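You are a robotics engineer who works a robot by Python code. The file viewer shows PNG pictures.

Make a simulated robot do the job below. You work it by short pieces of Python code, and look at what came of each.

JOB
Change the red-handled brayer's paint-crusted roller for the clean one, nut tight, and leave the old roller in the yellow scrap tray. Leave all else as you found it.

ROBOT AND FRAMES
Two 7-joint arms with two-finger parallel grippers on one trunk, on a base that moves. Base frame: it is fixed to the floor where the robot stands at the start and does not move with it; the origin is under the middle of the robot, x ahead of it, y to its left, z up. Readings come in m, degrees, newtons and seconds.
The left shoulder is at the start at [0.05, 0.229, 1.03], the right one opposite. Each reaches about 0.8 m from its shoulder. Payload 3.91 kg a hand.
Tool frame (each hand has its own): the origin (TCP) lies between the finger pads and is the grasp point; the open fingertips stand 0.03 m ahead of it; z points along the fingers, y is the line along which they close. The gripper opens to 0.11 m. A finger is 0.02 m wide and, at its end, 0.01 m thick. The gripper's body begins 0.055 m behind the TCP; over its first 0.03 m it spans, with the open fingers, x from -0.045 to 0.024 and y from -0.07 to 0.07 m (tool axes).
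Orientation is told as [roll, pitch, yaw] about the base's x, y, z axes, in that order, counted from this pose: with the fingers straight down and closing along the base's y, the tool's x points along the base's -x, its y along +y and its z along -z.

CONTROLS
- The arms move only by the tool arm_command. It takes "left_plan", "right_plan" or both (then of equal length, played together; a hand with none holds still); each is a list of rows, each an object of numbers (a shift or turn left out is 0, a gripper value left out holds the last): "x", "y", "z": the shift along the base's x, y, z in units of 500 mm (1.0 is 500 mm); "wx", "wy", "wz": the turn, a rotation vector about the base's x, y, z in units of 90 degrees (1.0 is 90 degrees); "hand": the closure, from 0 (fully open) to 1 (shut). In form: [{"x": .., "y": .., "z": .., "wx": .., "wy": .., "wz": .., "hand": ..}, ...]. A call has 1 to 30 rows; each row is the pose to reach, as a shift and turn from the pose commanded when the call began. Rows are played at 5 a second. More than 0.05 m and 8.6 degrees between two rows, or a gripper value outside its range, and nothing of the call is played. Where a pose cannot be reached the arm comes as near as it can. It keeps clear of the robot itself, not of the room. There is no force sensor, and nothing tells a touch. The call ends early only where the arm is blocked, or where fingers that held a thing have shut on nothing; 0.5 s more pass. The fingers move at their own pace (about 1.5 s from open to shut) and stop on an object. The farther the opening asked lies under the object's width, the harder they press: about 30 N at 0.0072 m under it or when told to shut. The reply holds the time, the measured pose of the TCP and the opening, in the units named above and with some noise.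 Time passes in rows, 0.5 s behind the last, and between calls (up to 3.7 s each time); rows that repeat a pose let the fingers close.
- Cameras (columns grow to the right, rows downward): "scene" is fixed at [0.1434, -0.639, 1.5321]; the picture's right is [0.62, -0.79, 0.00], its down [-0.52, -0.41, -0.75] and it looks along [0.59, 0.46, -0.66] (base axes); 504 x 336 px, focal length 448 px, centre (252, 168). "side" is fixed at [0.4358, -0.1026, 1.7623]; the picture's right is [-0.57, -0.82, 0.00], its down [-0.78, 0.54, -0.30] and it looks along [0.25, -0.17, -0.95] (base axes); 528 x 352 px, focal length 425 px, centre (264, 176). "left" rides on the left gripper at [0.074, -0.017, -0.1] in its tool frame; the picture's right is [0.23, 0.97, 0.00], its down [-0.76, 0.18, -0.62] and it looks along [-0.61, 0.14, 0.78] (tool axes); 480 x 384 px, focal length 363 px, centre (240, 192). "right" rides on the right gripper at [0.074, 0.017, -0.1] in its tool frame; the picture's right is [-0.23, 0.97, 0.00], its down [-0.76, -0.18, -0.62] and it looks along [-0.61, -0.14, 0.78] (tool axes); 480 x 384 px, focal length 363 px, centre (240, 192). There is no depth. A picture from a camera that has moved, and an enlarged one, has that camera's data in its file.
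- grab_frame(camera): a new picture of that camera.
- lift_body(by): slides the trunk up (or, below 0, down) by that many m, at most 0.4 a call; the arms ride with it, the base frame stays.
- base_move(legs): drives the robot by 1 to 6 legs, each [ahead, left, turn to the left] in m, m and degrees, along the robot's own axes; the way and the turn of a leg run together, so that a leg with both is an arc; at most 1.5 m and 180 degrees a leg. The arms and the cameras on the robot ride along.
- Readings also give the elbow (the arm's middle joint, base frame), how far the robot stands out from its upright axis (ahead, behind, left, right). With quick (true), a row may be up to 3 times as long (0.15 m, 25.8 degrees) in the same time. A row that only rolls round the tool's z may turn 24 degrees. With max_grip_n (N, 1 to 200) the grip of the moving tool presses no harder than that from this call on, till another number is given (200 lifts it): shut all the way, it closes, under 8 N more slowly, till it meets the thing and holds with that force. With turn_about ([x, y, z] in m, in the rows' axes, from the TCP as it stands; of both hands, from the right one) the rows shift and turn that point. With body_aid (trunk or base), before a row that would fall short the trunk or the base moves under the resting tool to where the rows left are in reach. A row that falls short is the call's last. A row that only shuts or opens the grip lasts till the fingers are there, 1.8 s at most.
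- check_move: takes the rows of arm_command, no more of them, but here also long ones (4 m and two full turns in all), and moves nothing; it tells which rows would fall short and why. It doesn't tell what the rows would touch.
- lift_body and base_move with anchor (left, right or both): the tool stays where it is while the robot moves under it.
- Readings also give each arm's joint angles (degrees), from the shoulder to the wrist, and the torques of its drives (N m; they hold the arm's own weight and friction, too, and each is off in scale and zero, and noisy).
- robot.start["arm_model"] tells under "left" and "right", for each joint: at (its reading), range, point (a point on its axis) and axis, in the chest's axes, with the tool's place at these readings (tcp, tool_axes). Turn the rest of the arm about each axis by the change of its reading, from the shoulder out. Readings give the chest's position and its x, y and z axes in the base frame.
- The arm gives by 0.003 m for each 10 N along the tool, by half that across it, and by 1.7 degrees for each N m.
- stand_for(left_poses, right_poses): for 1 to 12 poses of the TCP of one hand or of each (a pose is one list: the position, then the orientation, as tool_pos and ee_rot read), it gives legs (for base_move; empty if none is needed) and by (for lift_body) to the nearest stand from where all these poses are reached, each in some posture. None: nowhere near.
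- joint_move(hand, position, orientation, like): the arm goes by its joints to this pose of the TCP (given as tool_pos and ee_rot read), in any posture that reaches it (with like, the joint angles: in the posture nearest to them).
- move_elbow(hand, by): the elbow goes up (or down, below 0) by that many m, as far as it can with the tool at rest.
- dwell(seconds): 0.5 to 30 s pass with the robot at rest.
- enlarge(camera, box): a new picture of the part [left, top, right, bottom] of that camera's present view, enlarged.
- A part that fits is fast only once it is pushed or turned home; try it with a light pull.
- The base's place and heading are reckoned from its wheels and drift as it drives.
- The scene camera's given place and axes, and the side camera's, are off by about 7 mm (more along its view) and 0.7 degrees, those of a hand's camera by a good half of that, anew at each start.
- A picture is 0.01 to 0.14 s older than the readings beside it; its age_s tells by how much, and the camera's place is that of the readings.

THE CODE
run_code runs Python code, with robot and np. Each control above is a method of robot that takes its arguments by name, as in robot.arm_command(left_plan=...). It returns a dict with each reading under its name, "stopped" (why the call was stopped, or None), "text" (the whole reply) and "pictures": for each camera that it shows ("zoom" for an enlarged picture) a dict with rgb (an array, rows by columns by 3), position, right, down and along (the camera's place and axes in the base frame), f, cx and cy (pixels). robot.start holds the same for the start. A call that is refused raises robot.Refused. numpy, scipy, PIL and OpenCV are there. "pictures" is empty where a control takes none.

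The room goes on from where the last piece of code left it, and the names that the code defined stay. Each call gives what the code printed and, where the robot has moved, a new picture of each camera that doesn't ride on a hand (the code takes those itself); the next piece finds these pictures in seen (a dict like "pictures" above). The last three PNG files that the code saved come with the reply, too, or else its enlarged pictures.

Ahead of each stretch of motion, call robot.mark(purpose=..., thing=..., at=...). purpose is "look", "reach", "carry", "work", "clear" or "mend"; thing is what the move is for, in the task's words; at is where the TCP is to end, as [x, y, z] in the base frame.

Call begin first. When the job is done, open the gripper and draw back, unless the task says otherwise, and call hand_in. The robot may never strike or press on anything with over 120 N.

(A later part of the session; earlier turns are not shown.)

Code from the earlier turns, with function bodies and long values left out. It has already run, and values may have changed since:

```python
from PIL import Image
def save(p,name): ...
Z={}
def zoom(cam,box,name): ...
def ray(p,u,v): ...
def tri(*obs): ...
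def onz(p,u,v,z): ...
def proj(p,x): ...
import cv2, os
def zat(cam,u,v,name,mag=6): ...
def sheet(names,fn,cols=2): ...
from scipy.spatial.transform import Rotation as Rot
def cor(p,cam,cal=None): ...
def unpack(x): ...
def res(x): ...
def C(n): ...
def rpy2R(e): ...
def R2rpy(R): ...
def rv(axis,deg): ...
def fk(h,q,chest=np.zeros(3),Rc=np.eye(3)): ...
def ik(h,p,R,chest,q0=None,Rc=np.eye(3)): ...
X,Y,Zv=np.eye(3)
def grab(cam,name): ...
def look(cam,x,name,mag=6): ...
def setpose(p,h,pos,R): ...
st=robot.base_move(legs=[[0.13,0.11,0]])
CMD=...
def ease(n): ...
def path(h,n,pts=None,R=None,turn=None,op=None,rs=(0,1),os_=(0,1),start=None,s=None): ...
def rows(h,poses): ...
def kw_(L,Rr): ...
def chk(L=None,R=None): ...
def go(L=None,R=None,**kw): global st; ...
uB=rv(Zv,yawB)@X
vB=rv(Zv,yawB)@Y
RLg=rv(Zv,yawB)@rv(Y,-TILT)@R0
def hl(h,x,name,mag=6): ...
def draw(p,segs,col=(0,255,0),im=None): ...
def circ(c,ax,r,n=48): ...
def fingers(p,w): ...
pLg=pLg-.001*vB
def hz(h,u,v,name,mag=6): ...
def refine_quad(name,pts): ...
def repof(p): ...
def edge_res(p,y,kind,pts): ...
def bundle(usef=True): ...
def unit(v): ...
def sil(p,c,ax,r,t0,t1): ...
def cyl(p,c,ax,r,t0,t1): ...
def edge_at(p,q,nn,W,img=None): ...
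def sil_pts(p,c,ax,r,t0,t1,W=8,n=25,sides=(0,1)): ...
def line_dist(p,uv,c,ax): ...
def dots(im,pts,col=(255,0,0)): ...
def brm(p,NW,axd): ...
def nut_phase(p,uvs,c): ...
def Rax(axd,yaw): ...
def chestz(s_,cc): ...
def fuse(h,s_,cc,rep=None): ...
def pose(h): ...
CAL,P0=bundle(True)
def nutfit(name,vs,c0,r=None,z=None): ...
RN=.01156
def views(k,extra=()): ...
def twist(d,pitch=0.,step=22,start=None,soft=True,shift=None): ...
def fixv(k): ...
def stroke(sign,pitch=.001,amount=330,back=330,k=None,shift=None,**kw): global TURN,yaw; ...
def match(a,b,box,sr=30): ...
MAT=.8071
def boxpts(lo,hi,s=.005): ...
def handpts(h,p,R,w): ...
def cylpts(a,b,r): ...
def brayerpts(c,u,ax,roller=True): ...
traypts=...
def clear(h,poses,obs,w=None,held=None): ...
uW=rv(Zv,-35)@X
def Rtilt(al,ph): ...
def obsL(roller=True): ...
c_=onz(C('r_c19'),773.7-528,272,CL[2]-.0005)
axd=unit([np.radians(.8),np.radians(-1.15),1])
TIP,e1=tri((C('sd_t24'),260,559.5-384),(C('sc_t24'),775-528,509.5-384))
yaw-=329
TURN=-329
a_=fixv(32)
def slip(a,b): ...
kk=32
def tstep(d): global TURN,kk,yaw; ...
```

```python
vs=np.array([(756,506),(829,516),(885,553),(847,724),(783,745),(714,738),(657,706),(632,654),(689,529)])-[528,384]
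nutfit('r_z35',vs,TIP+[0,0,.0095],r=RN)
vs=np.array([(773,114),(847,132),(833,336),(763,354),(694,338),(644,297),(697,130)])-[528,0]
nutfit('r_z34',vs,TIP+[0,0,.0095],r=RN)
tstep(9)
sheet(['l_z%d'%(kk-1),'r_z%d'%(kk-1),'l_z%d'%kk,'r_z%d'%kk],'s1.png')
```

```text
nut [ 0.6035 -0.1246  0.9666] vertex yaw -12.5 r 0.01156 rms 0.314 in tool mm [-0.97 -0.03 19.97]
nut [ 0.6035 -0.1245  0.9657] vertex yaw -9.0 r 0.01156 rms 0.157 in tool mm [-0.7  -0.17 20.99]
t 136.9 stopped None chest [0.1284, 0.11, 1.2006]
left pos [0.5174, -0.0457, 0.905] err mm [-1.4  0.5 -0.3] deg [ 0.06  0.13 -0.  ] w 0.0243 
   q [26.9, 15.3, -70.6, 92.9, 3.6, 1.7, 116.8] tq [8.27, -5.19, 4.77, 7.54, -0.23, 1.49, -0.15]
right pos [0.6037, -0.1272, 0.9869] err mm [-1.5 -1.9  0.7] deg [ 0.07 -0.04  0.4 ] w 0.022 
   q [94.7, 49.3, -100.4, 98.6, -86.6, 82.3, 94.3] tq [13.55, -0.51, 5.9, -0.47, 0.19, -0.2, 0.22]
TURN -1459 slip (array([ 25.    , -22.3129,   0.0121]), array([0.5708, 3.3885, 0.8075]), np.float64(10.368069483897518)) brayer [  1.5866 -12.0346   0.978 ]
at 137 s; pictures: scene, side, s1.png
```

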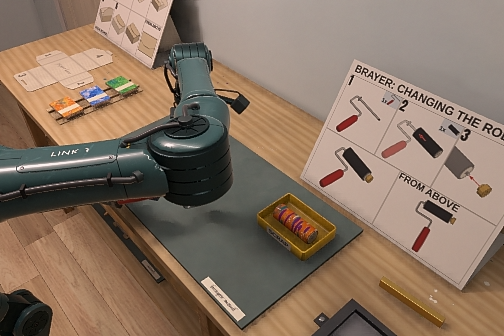

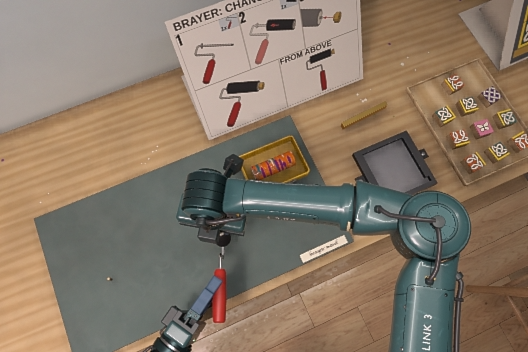

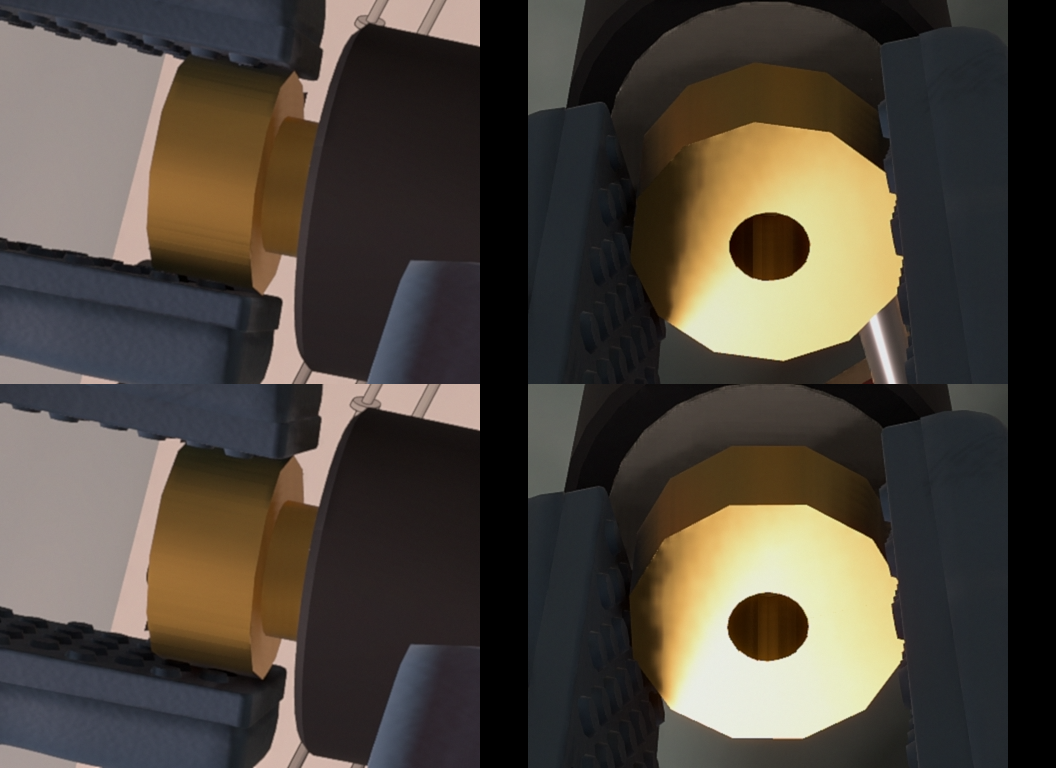

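```python
p0,Rc=CMD['right'];pr=np.array([.60,-.30,1.07])
Rp=[(p0,Rc,.04)]+path('right',9,[p0+axd*.035,pr],R=Rax(Zv,yaw-25),rs=(.3,1),start=(p0,Rc,.04))
clear('right',Rp,obsL(True))
robot.mark(purpose='clear',thing="nut",at=pr.tolist())
go(R=Rp);yaw-=25
fixv(37);zat('side',219,275,'sd_37',3);look('side',TIP,'sd_t37');look('scene',TIP-[0,0,.03],'sc_t37');hl('right',None,'r_37',1);hl('right',TIP-[0,0,.04]-.05*uW,'r_b37',2)
sheet(['l_z37','sd_37','sd_t37','sc_t37','r_37','r_b37'],'s1.png')
```

```text
{('fing', 'br'): (0.0041, 0)}
t 139.7 stopped None chest [0.1293, 0.1089, 1.1936]
left pos [0.5172, -0.0462, 0.9053] err mm [-1.6 -0.   0. ] deg [ 0.22 -0.02  0.  ] w 0.0243 
   q [27.4, 15.5, -70.7, 93.9, 3.8, 0.7, 116.9] tq [9.26, -4.22, 5.01, 7.0, -0.1, 1.35, -0.03]
right pos [0.5993, -0.3006, 1.071] err mm [-0.7 -0.6  1. ] deg [-0.16  0.16 -0.1 ] w 0.04 
   q [106.0, 66.4, -99.3, 89.2, -83.8, 95.6, 93.6] tq [11.69, -1.84, 5.24, -0.89, 0.14, 0.15, 0.05]
at 140 s; pictures: scene, side, s1.png
```

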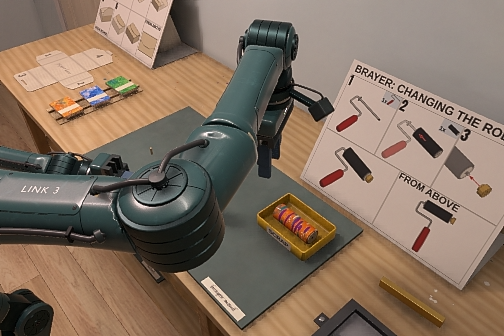

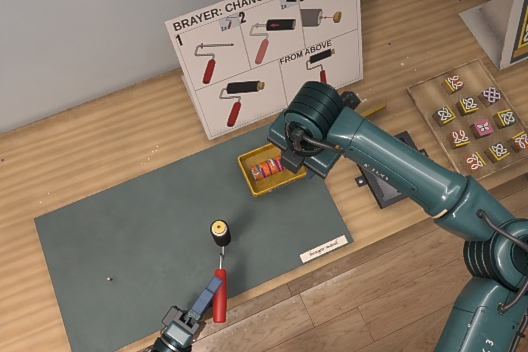

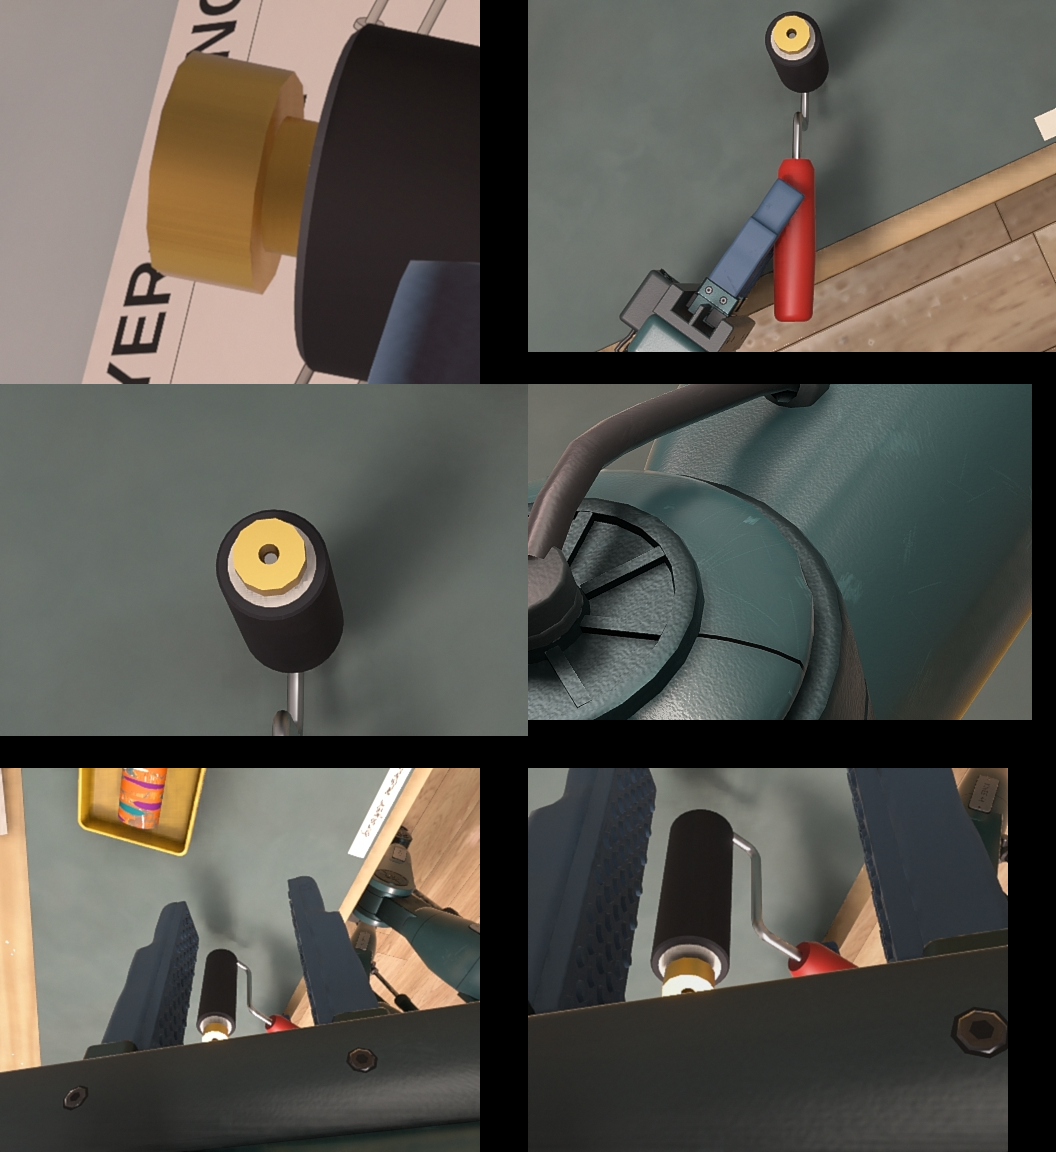

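```python
p=C('sd_37');h1=onz(p,796.5-528,159,.9035);h2=onz(p,793.5-528,321,.9055);uW=unit(h1-h2);print(h1,h2,np.degrees(np.arctan2(uW[1],uW[0])))
NW2=onz(C('sd_t37'),268.7,554.3-384,.9672);AWc=NW2-.0655*axd;print(AWc,np.cross(uW,AWc-h1))
oL,RL=pose('left');aL2=RL.T@(AWc-oL);uL=RL.T@uW;xL=RL.T@axd;hL=RL.T@(h1-oL)
e1=hL+uL*(.03-hL[2])/uL[2];e2=hL+uL*(.01-hL[0])/uL[0];piv=(e1+e2)/2;print('contact',e1,e2,'pivot',piv,'arm',np.linalg.norm(aL2-piv))
BP=brayerpts(aL2,uL,xL);BP=np.vstack([BP,cylpts(aL2+.056*xL,aL2+.066*xL,.012)])
A0=P0['nut']+.0655*vB;Larm=np.linalg.norm(aL2-piv);pivF=np.r_[(A0-Larm*uB)[:2],MAT+.0142];print(A0,pivF)
RLf=Rot.from_rotvec(np.cross(RLg@xL,-vB)).as_matrix()@RLg
n=17;s=ease(n);w=Rot.from_matrix(RLf@CMD['left'][1].T).as_rotvec();piv0=CMD['left'][0]+CMD['left'][1]@piv
pivT=pivF.copy();pivT[2]=MAT+.001-((BP-piv)@RLf.T)[:,2].min();print(piv0,pivT)
Lp=[]
for t in s:
    R=Rot.from_rotvec(w*t).as_matrix()@CMD['left'][1];k=np.sin(min(1,t/.85)*np.pi/2)
    c=piv0+(pivT-piv0)*k;zmin=MAT-((BP-piv)@R.T)[:,2].min()
    c[2]=max(zmin+.001+.016*(1-t)**.8, piv0[2]+.012*t-.2*max(0,t-.4)**2) if t<1 else pivT[2]
    Lp.append((c-R@piv,R,0.));print(round(t,2),c,round(c[2]-zmin,4))
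pLf=pivF-RLf@piv;print(pLf,pLg)
clear('left',Lp+[(pLf,RLf,0.)],dict(right=np.vstack(list(handpts('right',*CMD['right'],.04).values())),tray=traypts,peg=cylpts(np.r_[c_[:2],MAT],np.r_[c_[:2],MAT+.03],.003)),w=.024)
r_=chk(L=Lp+[(pLf,RLf,0.)])
```

```text
[ 0.5445 -0.0853  0.9035] [ 0.4612 -0.0298  0.9055] -33.67270017694014
[ 0.6017 -0.1243  0.9017] [ 0.0002  0.0003 -0.0008]
contact [0.0011 0.0014 0.03  ] [0.01   0.0011 0.017 ] pivot [0.0055 0.0012 0.0235] arm 0.0965317876272413
[ 0.7078 -0.089   0.8254] [ 0.6128 -0.0719  0.8213]
[ 0.5223 -0.07    0.904 ] [ 0.6128 -0.0719  0.8651]
0.02 [ 0.5259 -0.0701  0.9043] 0.0278
0.07 [ 0.5338 -0.0703  0.9049] 0.0259
0.14 [ 0.5447 -0.0705  0.9057] 0.024
0.2 [ 0.5552 -0.0707  0.9065] 0.0228
0.27 [ 0.5653 -0.0709  0.9073] 0.0224
0.33 [ 0.5747 -0.0711  0.9081] 0.0227
0.4 [ 0.5833 -0.0713  0.9089] 0.0238
0.47 [ 0.591  -0.0715  0.9088] 0.0249
0.53 [ 0.5977 -0.0716  0.9069] 0.0232
0.6 [ 0.6032 -0.0717  0.9033] 0.0201
0.67 [ 0.6076 -0.0718  0.8979] 0.016
0.73 [ 0.6106 -0.0719  0.8908] 0.0109
0.8 [ 0.6123 -0.0719  0.8825] 0.0054
0.86 [ 0.6128 -0.0719  0.8777] 0.0042
0.93 [ 0.6128 -0.0719  0.8721] 0.0029
0.98 [ 0.6128 -0.0719  0.8675] 0.0017
1.0 [ 0.6128 -0.0719  0.8651] 0.001
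[ 0.605  -0.0713  0.8442] [ 0.606  -0.0699  0.8417]
{('body', 'mat'): (0.0303, 0), ('fing', 'mat'): (0.006, 17), ('cam', 'mat'): (0.0448, 17)}
every row is in reach
at 140 s; pictures: scene, side
```

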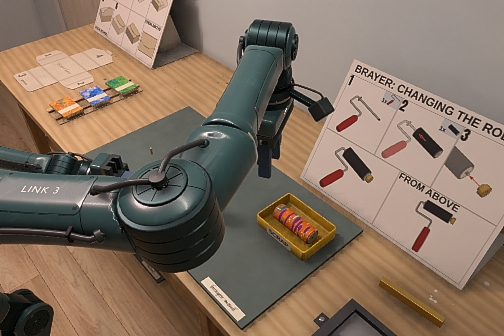

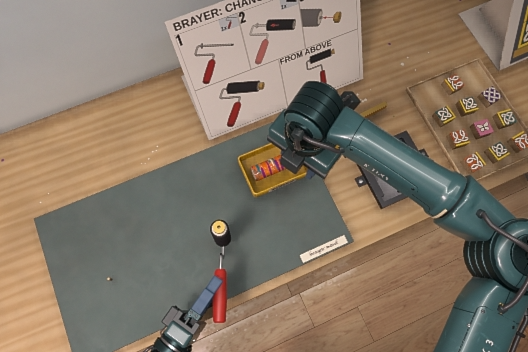

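```python
Lp=[]
for t in s:
    R=Rot.from_rotvec(w*t).as_matrix()@CMD['left'][1];k=np.sin(min(1,t/.8)*np.pi/2)
    c=piv0+(pivT-piv0)*k;c[2]=MAT-((BP-piv)@R.T)[:,2].min()+.001+.028*max(0,1-t)**1.25
    Lp.append((c-R@piv,R,0.))
clear('left',Lp,dict(tray=traypts),w=.024)
robot.mark(purpose='carry',thing="red-handled brayer",at=pLf.round(4).tolist())
go(L=Lp)
hl('left',None,'l_38',1);hl('right',A0-.04*uB,'r_b38',2.2)
sheet(['l_38','r_b38'],'s1.png')
```

```text
{('body', 'mat'): (0.0308, 0), ('fing', 'mat'): (0.0498, 16)}
t 143.3 stopped None chest [0.1299, 0.1096, 1.1965]
left pos [0.6029, -0.072, 0.8885] err mm [-2.1 -0.7  0.5] deg [-0.25 -0.36 -0.16] w 0.0243 
   q [84.4, -17.6, -113.2, 68.0, 57.9, -62.7, 90.2] tq [12.24, 0.13, 5.74, -0.91, -0.52, -0.29, 0.07]
right pos [0.5993, -0.3003, 1.0708] err mm [-0.7 -0.3  0.8] deg [-0.06  0.19 -0.1 ] w 0.04 
   q [105.8, 66.4, -99.4, 89.3, -83.9, 95.2, 93.7] tq [11.77, -1.5, 5.57, -0.71, 0.09, 0.08, 0.01]
at 143 s; pictures: scene, side, s1.png
```

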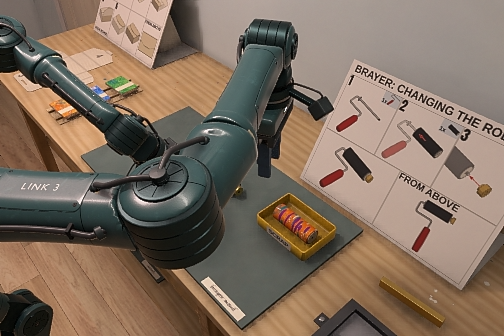

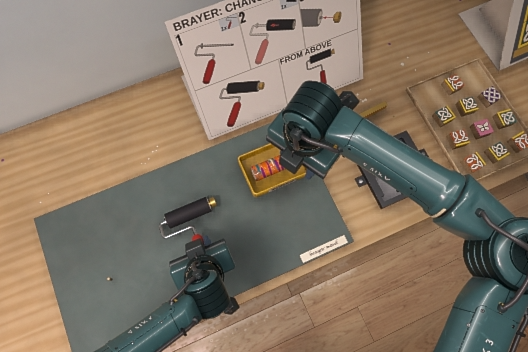

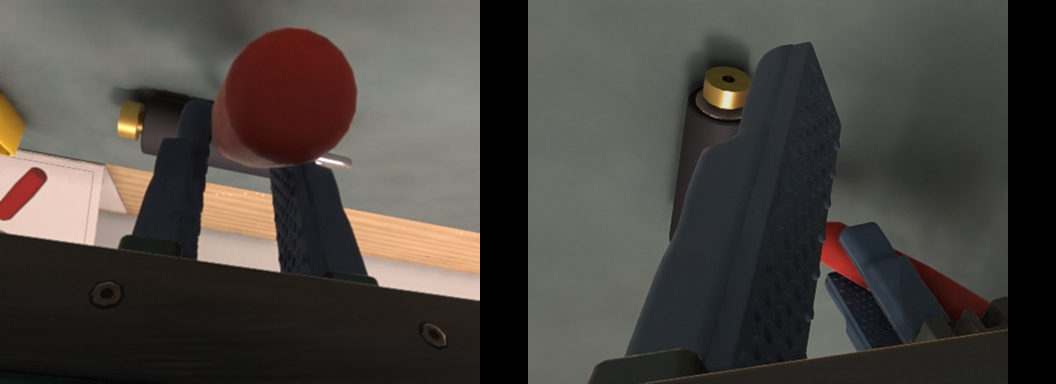

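```python
pLf2=pLf+[.001,0,-.001]
go(L=path('left',8,[pLf2]))
hl('left',None,'l_39',1);hl('right',A0-.07*uB,'r_b39',2.2)
sheet(['l_39','r_b39','l_4'],'s1.png')
```

```text
t 145.2 stopped None chest [0.13, 0.1097, 1.1962]
left pos [0.6045, -0.0722, 0.8444] err mm [-1.5 -0.9  1.2] deg [ 0.07 -0.01 -0.2 ] w 0.0242 
   q [76.7, -18.6, -113.4, 62.1, 52.3, -61.1, 88.3] tq [11.72, -1.53, 5.46, 0.04, -0.33, -0.06, 0.06]
right pos [0.5991, -0.3005, 1.0707] err mm [-0.9 -0.5  0.7] deg [-0.06  0.19 -0.1 ] w 0.04 
   q [105.8, 66.5, -99.4, 89.3, -83.9, 95.2, 93.7] tq [11.96, -1.66, 5.53, -0.74, 0.09, 0.08, 0.0]
at 145 s; pictures: scene, side, s1.png
```

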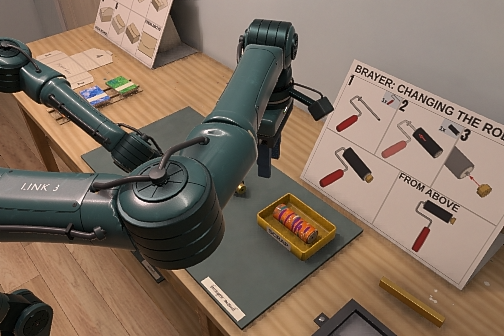

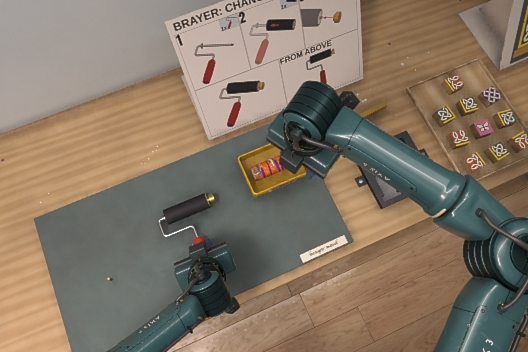

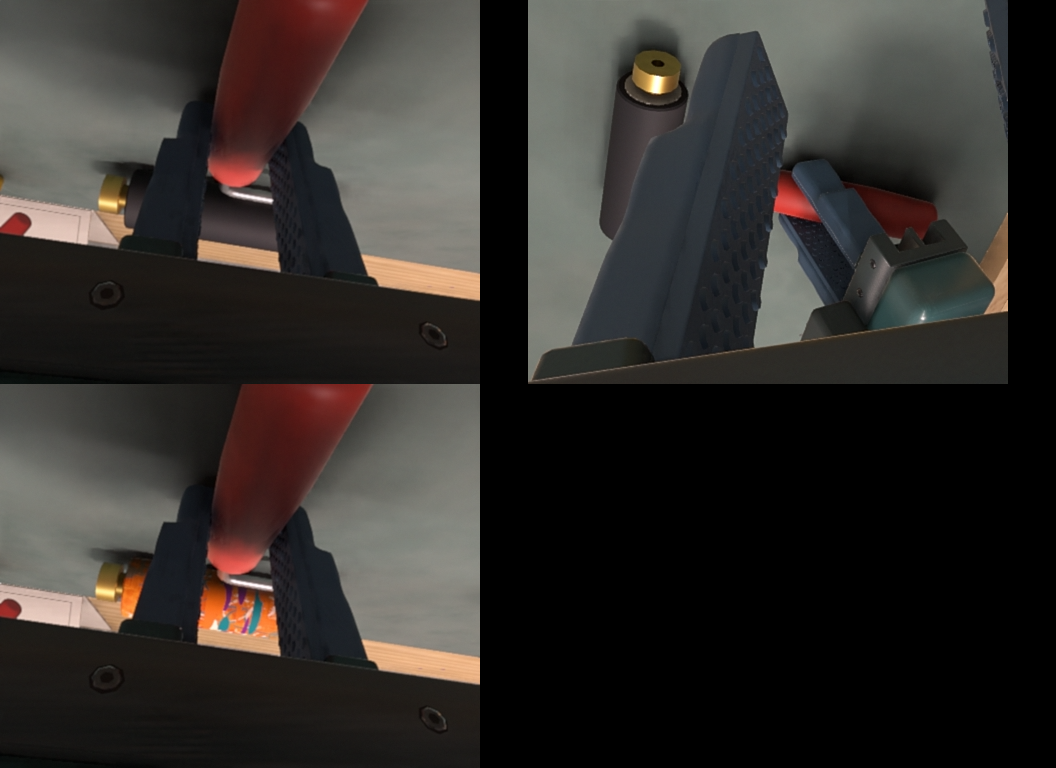

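```python
p0,Rc=CMD['left'];pl=np.array([.53,.08,1.04])
Lp=[(p0,Rc,.05)]+path('left',10,[p0-.05*Rc[:,2],pl],op=.11,os_=(.35,1),start=(p0,Rc,.05))
Rp=[(CMD['right'][0],CMD['right'][1],.04 if i<4 else .11) for i in range(len(Lp))]
r_=chk(Lp,Rp)
if 'every row' in r_['text']:
    robot.mark(purpose='clear',thing="red-handled brayer",at=pl.tolist())
    go(Lp,Rp)
    zoom('side',[152,182,230,234],'sd_end');zat('side',200,203,'sd_nut_end',mag=14);zat('scene',296,226,'sc_tray_end',mag=4.5);zoom('side',[80,170,260,290],'sd_all')
    sheet(['sd_br','sd_end','sd_nut','sd_nut_end','sc_tray_end','sd_all'],'s1.png')
```

```text
every row is in reach
t 148.3 stopped None chest [0.1299, 0.1098, 1.1966]
left pos [0.5278, 0.08, 1.0412] err mm [-2.2 -0.   1.2] deg [-0.15 -0.27 -0.21] w 0.1095 
   q [101.4, 13.9, -98.8, 118.8, 64.2, -81.4, 97.9] tq [12.42, 0.93, 6.38, -1.02, -0.48, -0.13, 0.02]
right pos [0.5991, -0.3004, 1.0707] err mm [-0.9 -0.4  0.7] deg [ 0.03  0.22 -0.1 ] w 0.1098 
   q [105.4, 66.5, -99.0, 89.3, -84.0, 95.3, 93.6] tq [12.25, -1.74, 5.58, -0.47, 0.04, 0.13, 0.05]
at 148 s; pictures: scene, side, sd_end.png, sd_all.png, s1.png
```

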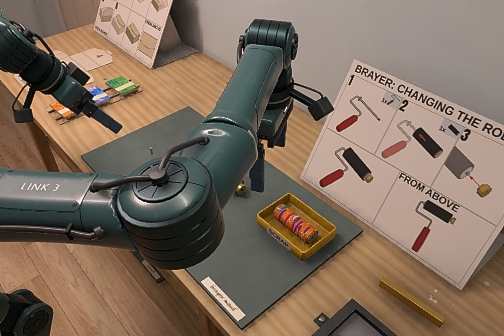

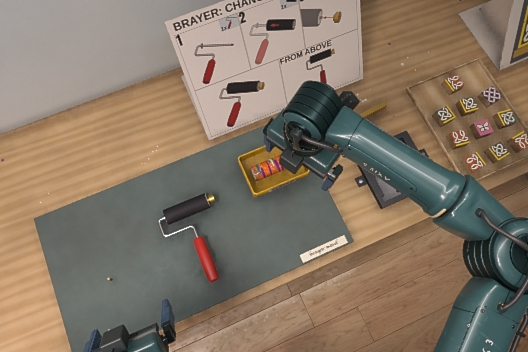

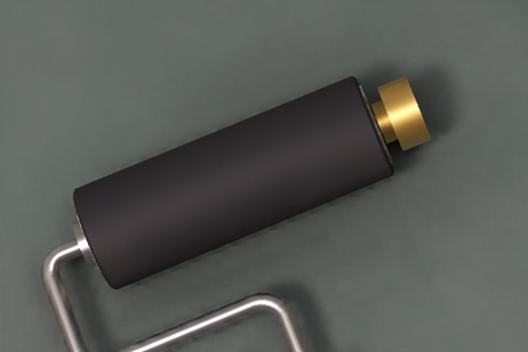

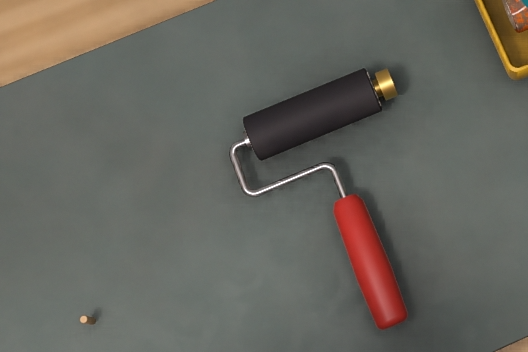

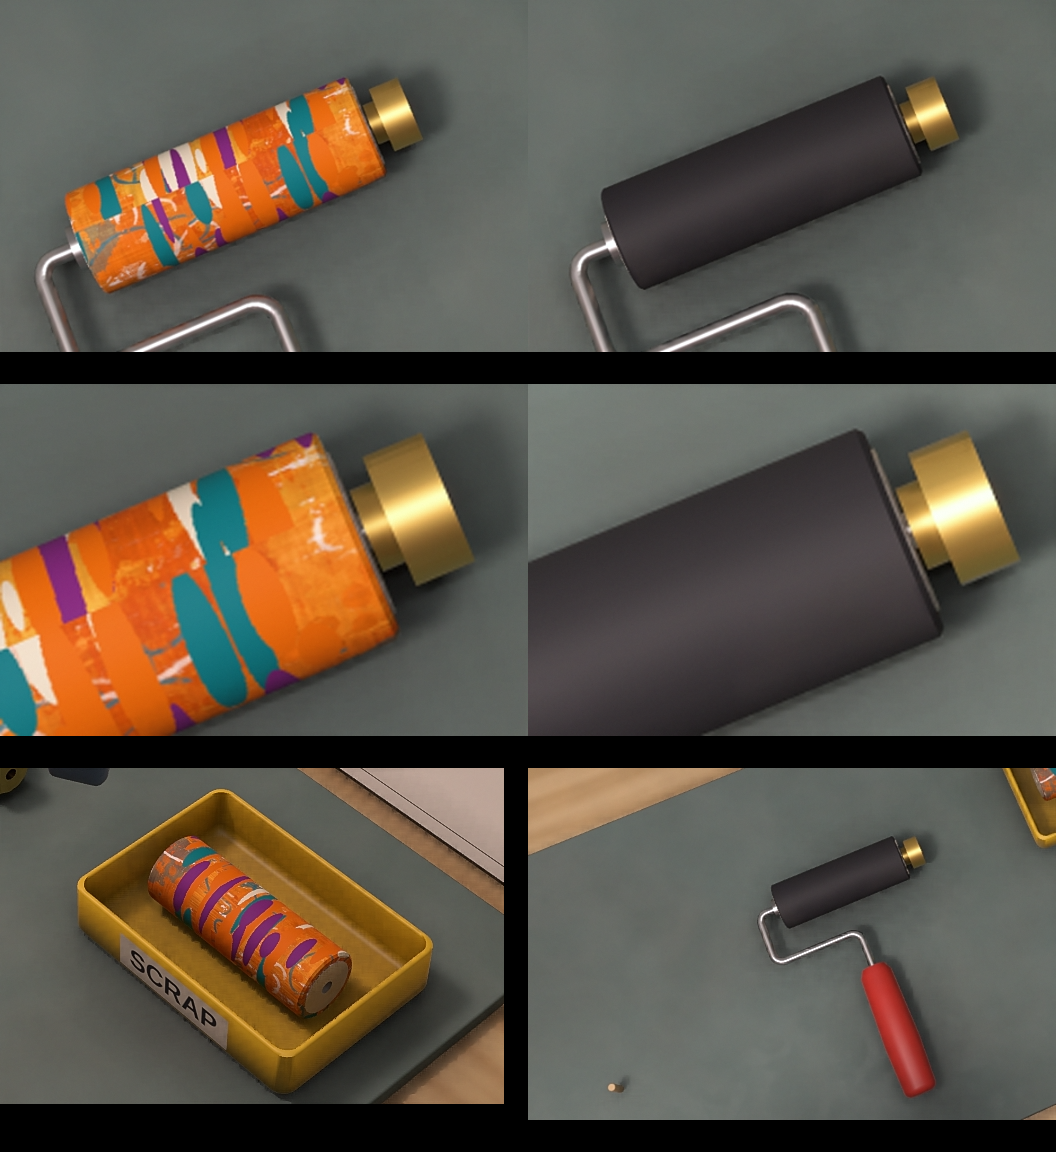

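Request:
hand_in()

```text
Handed in.
```

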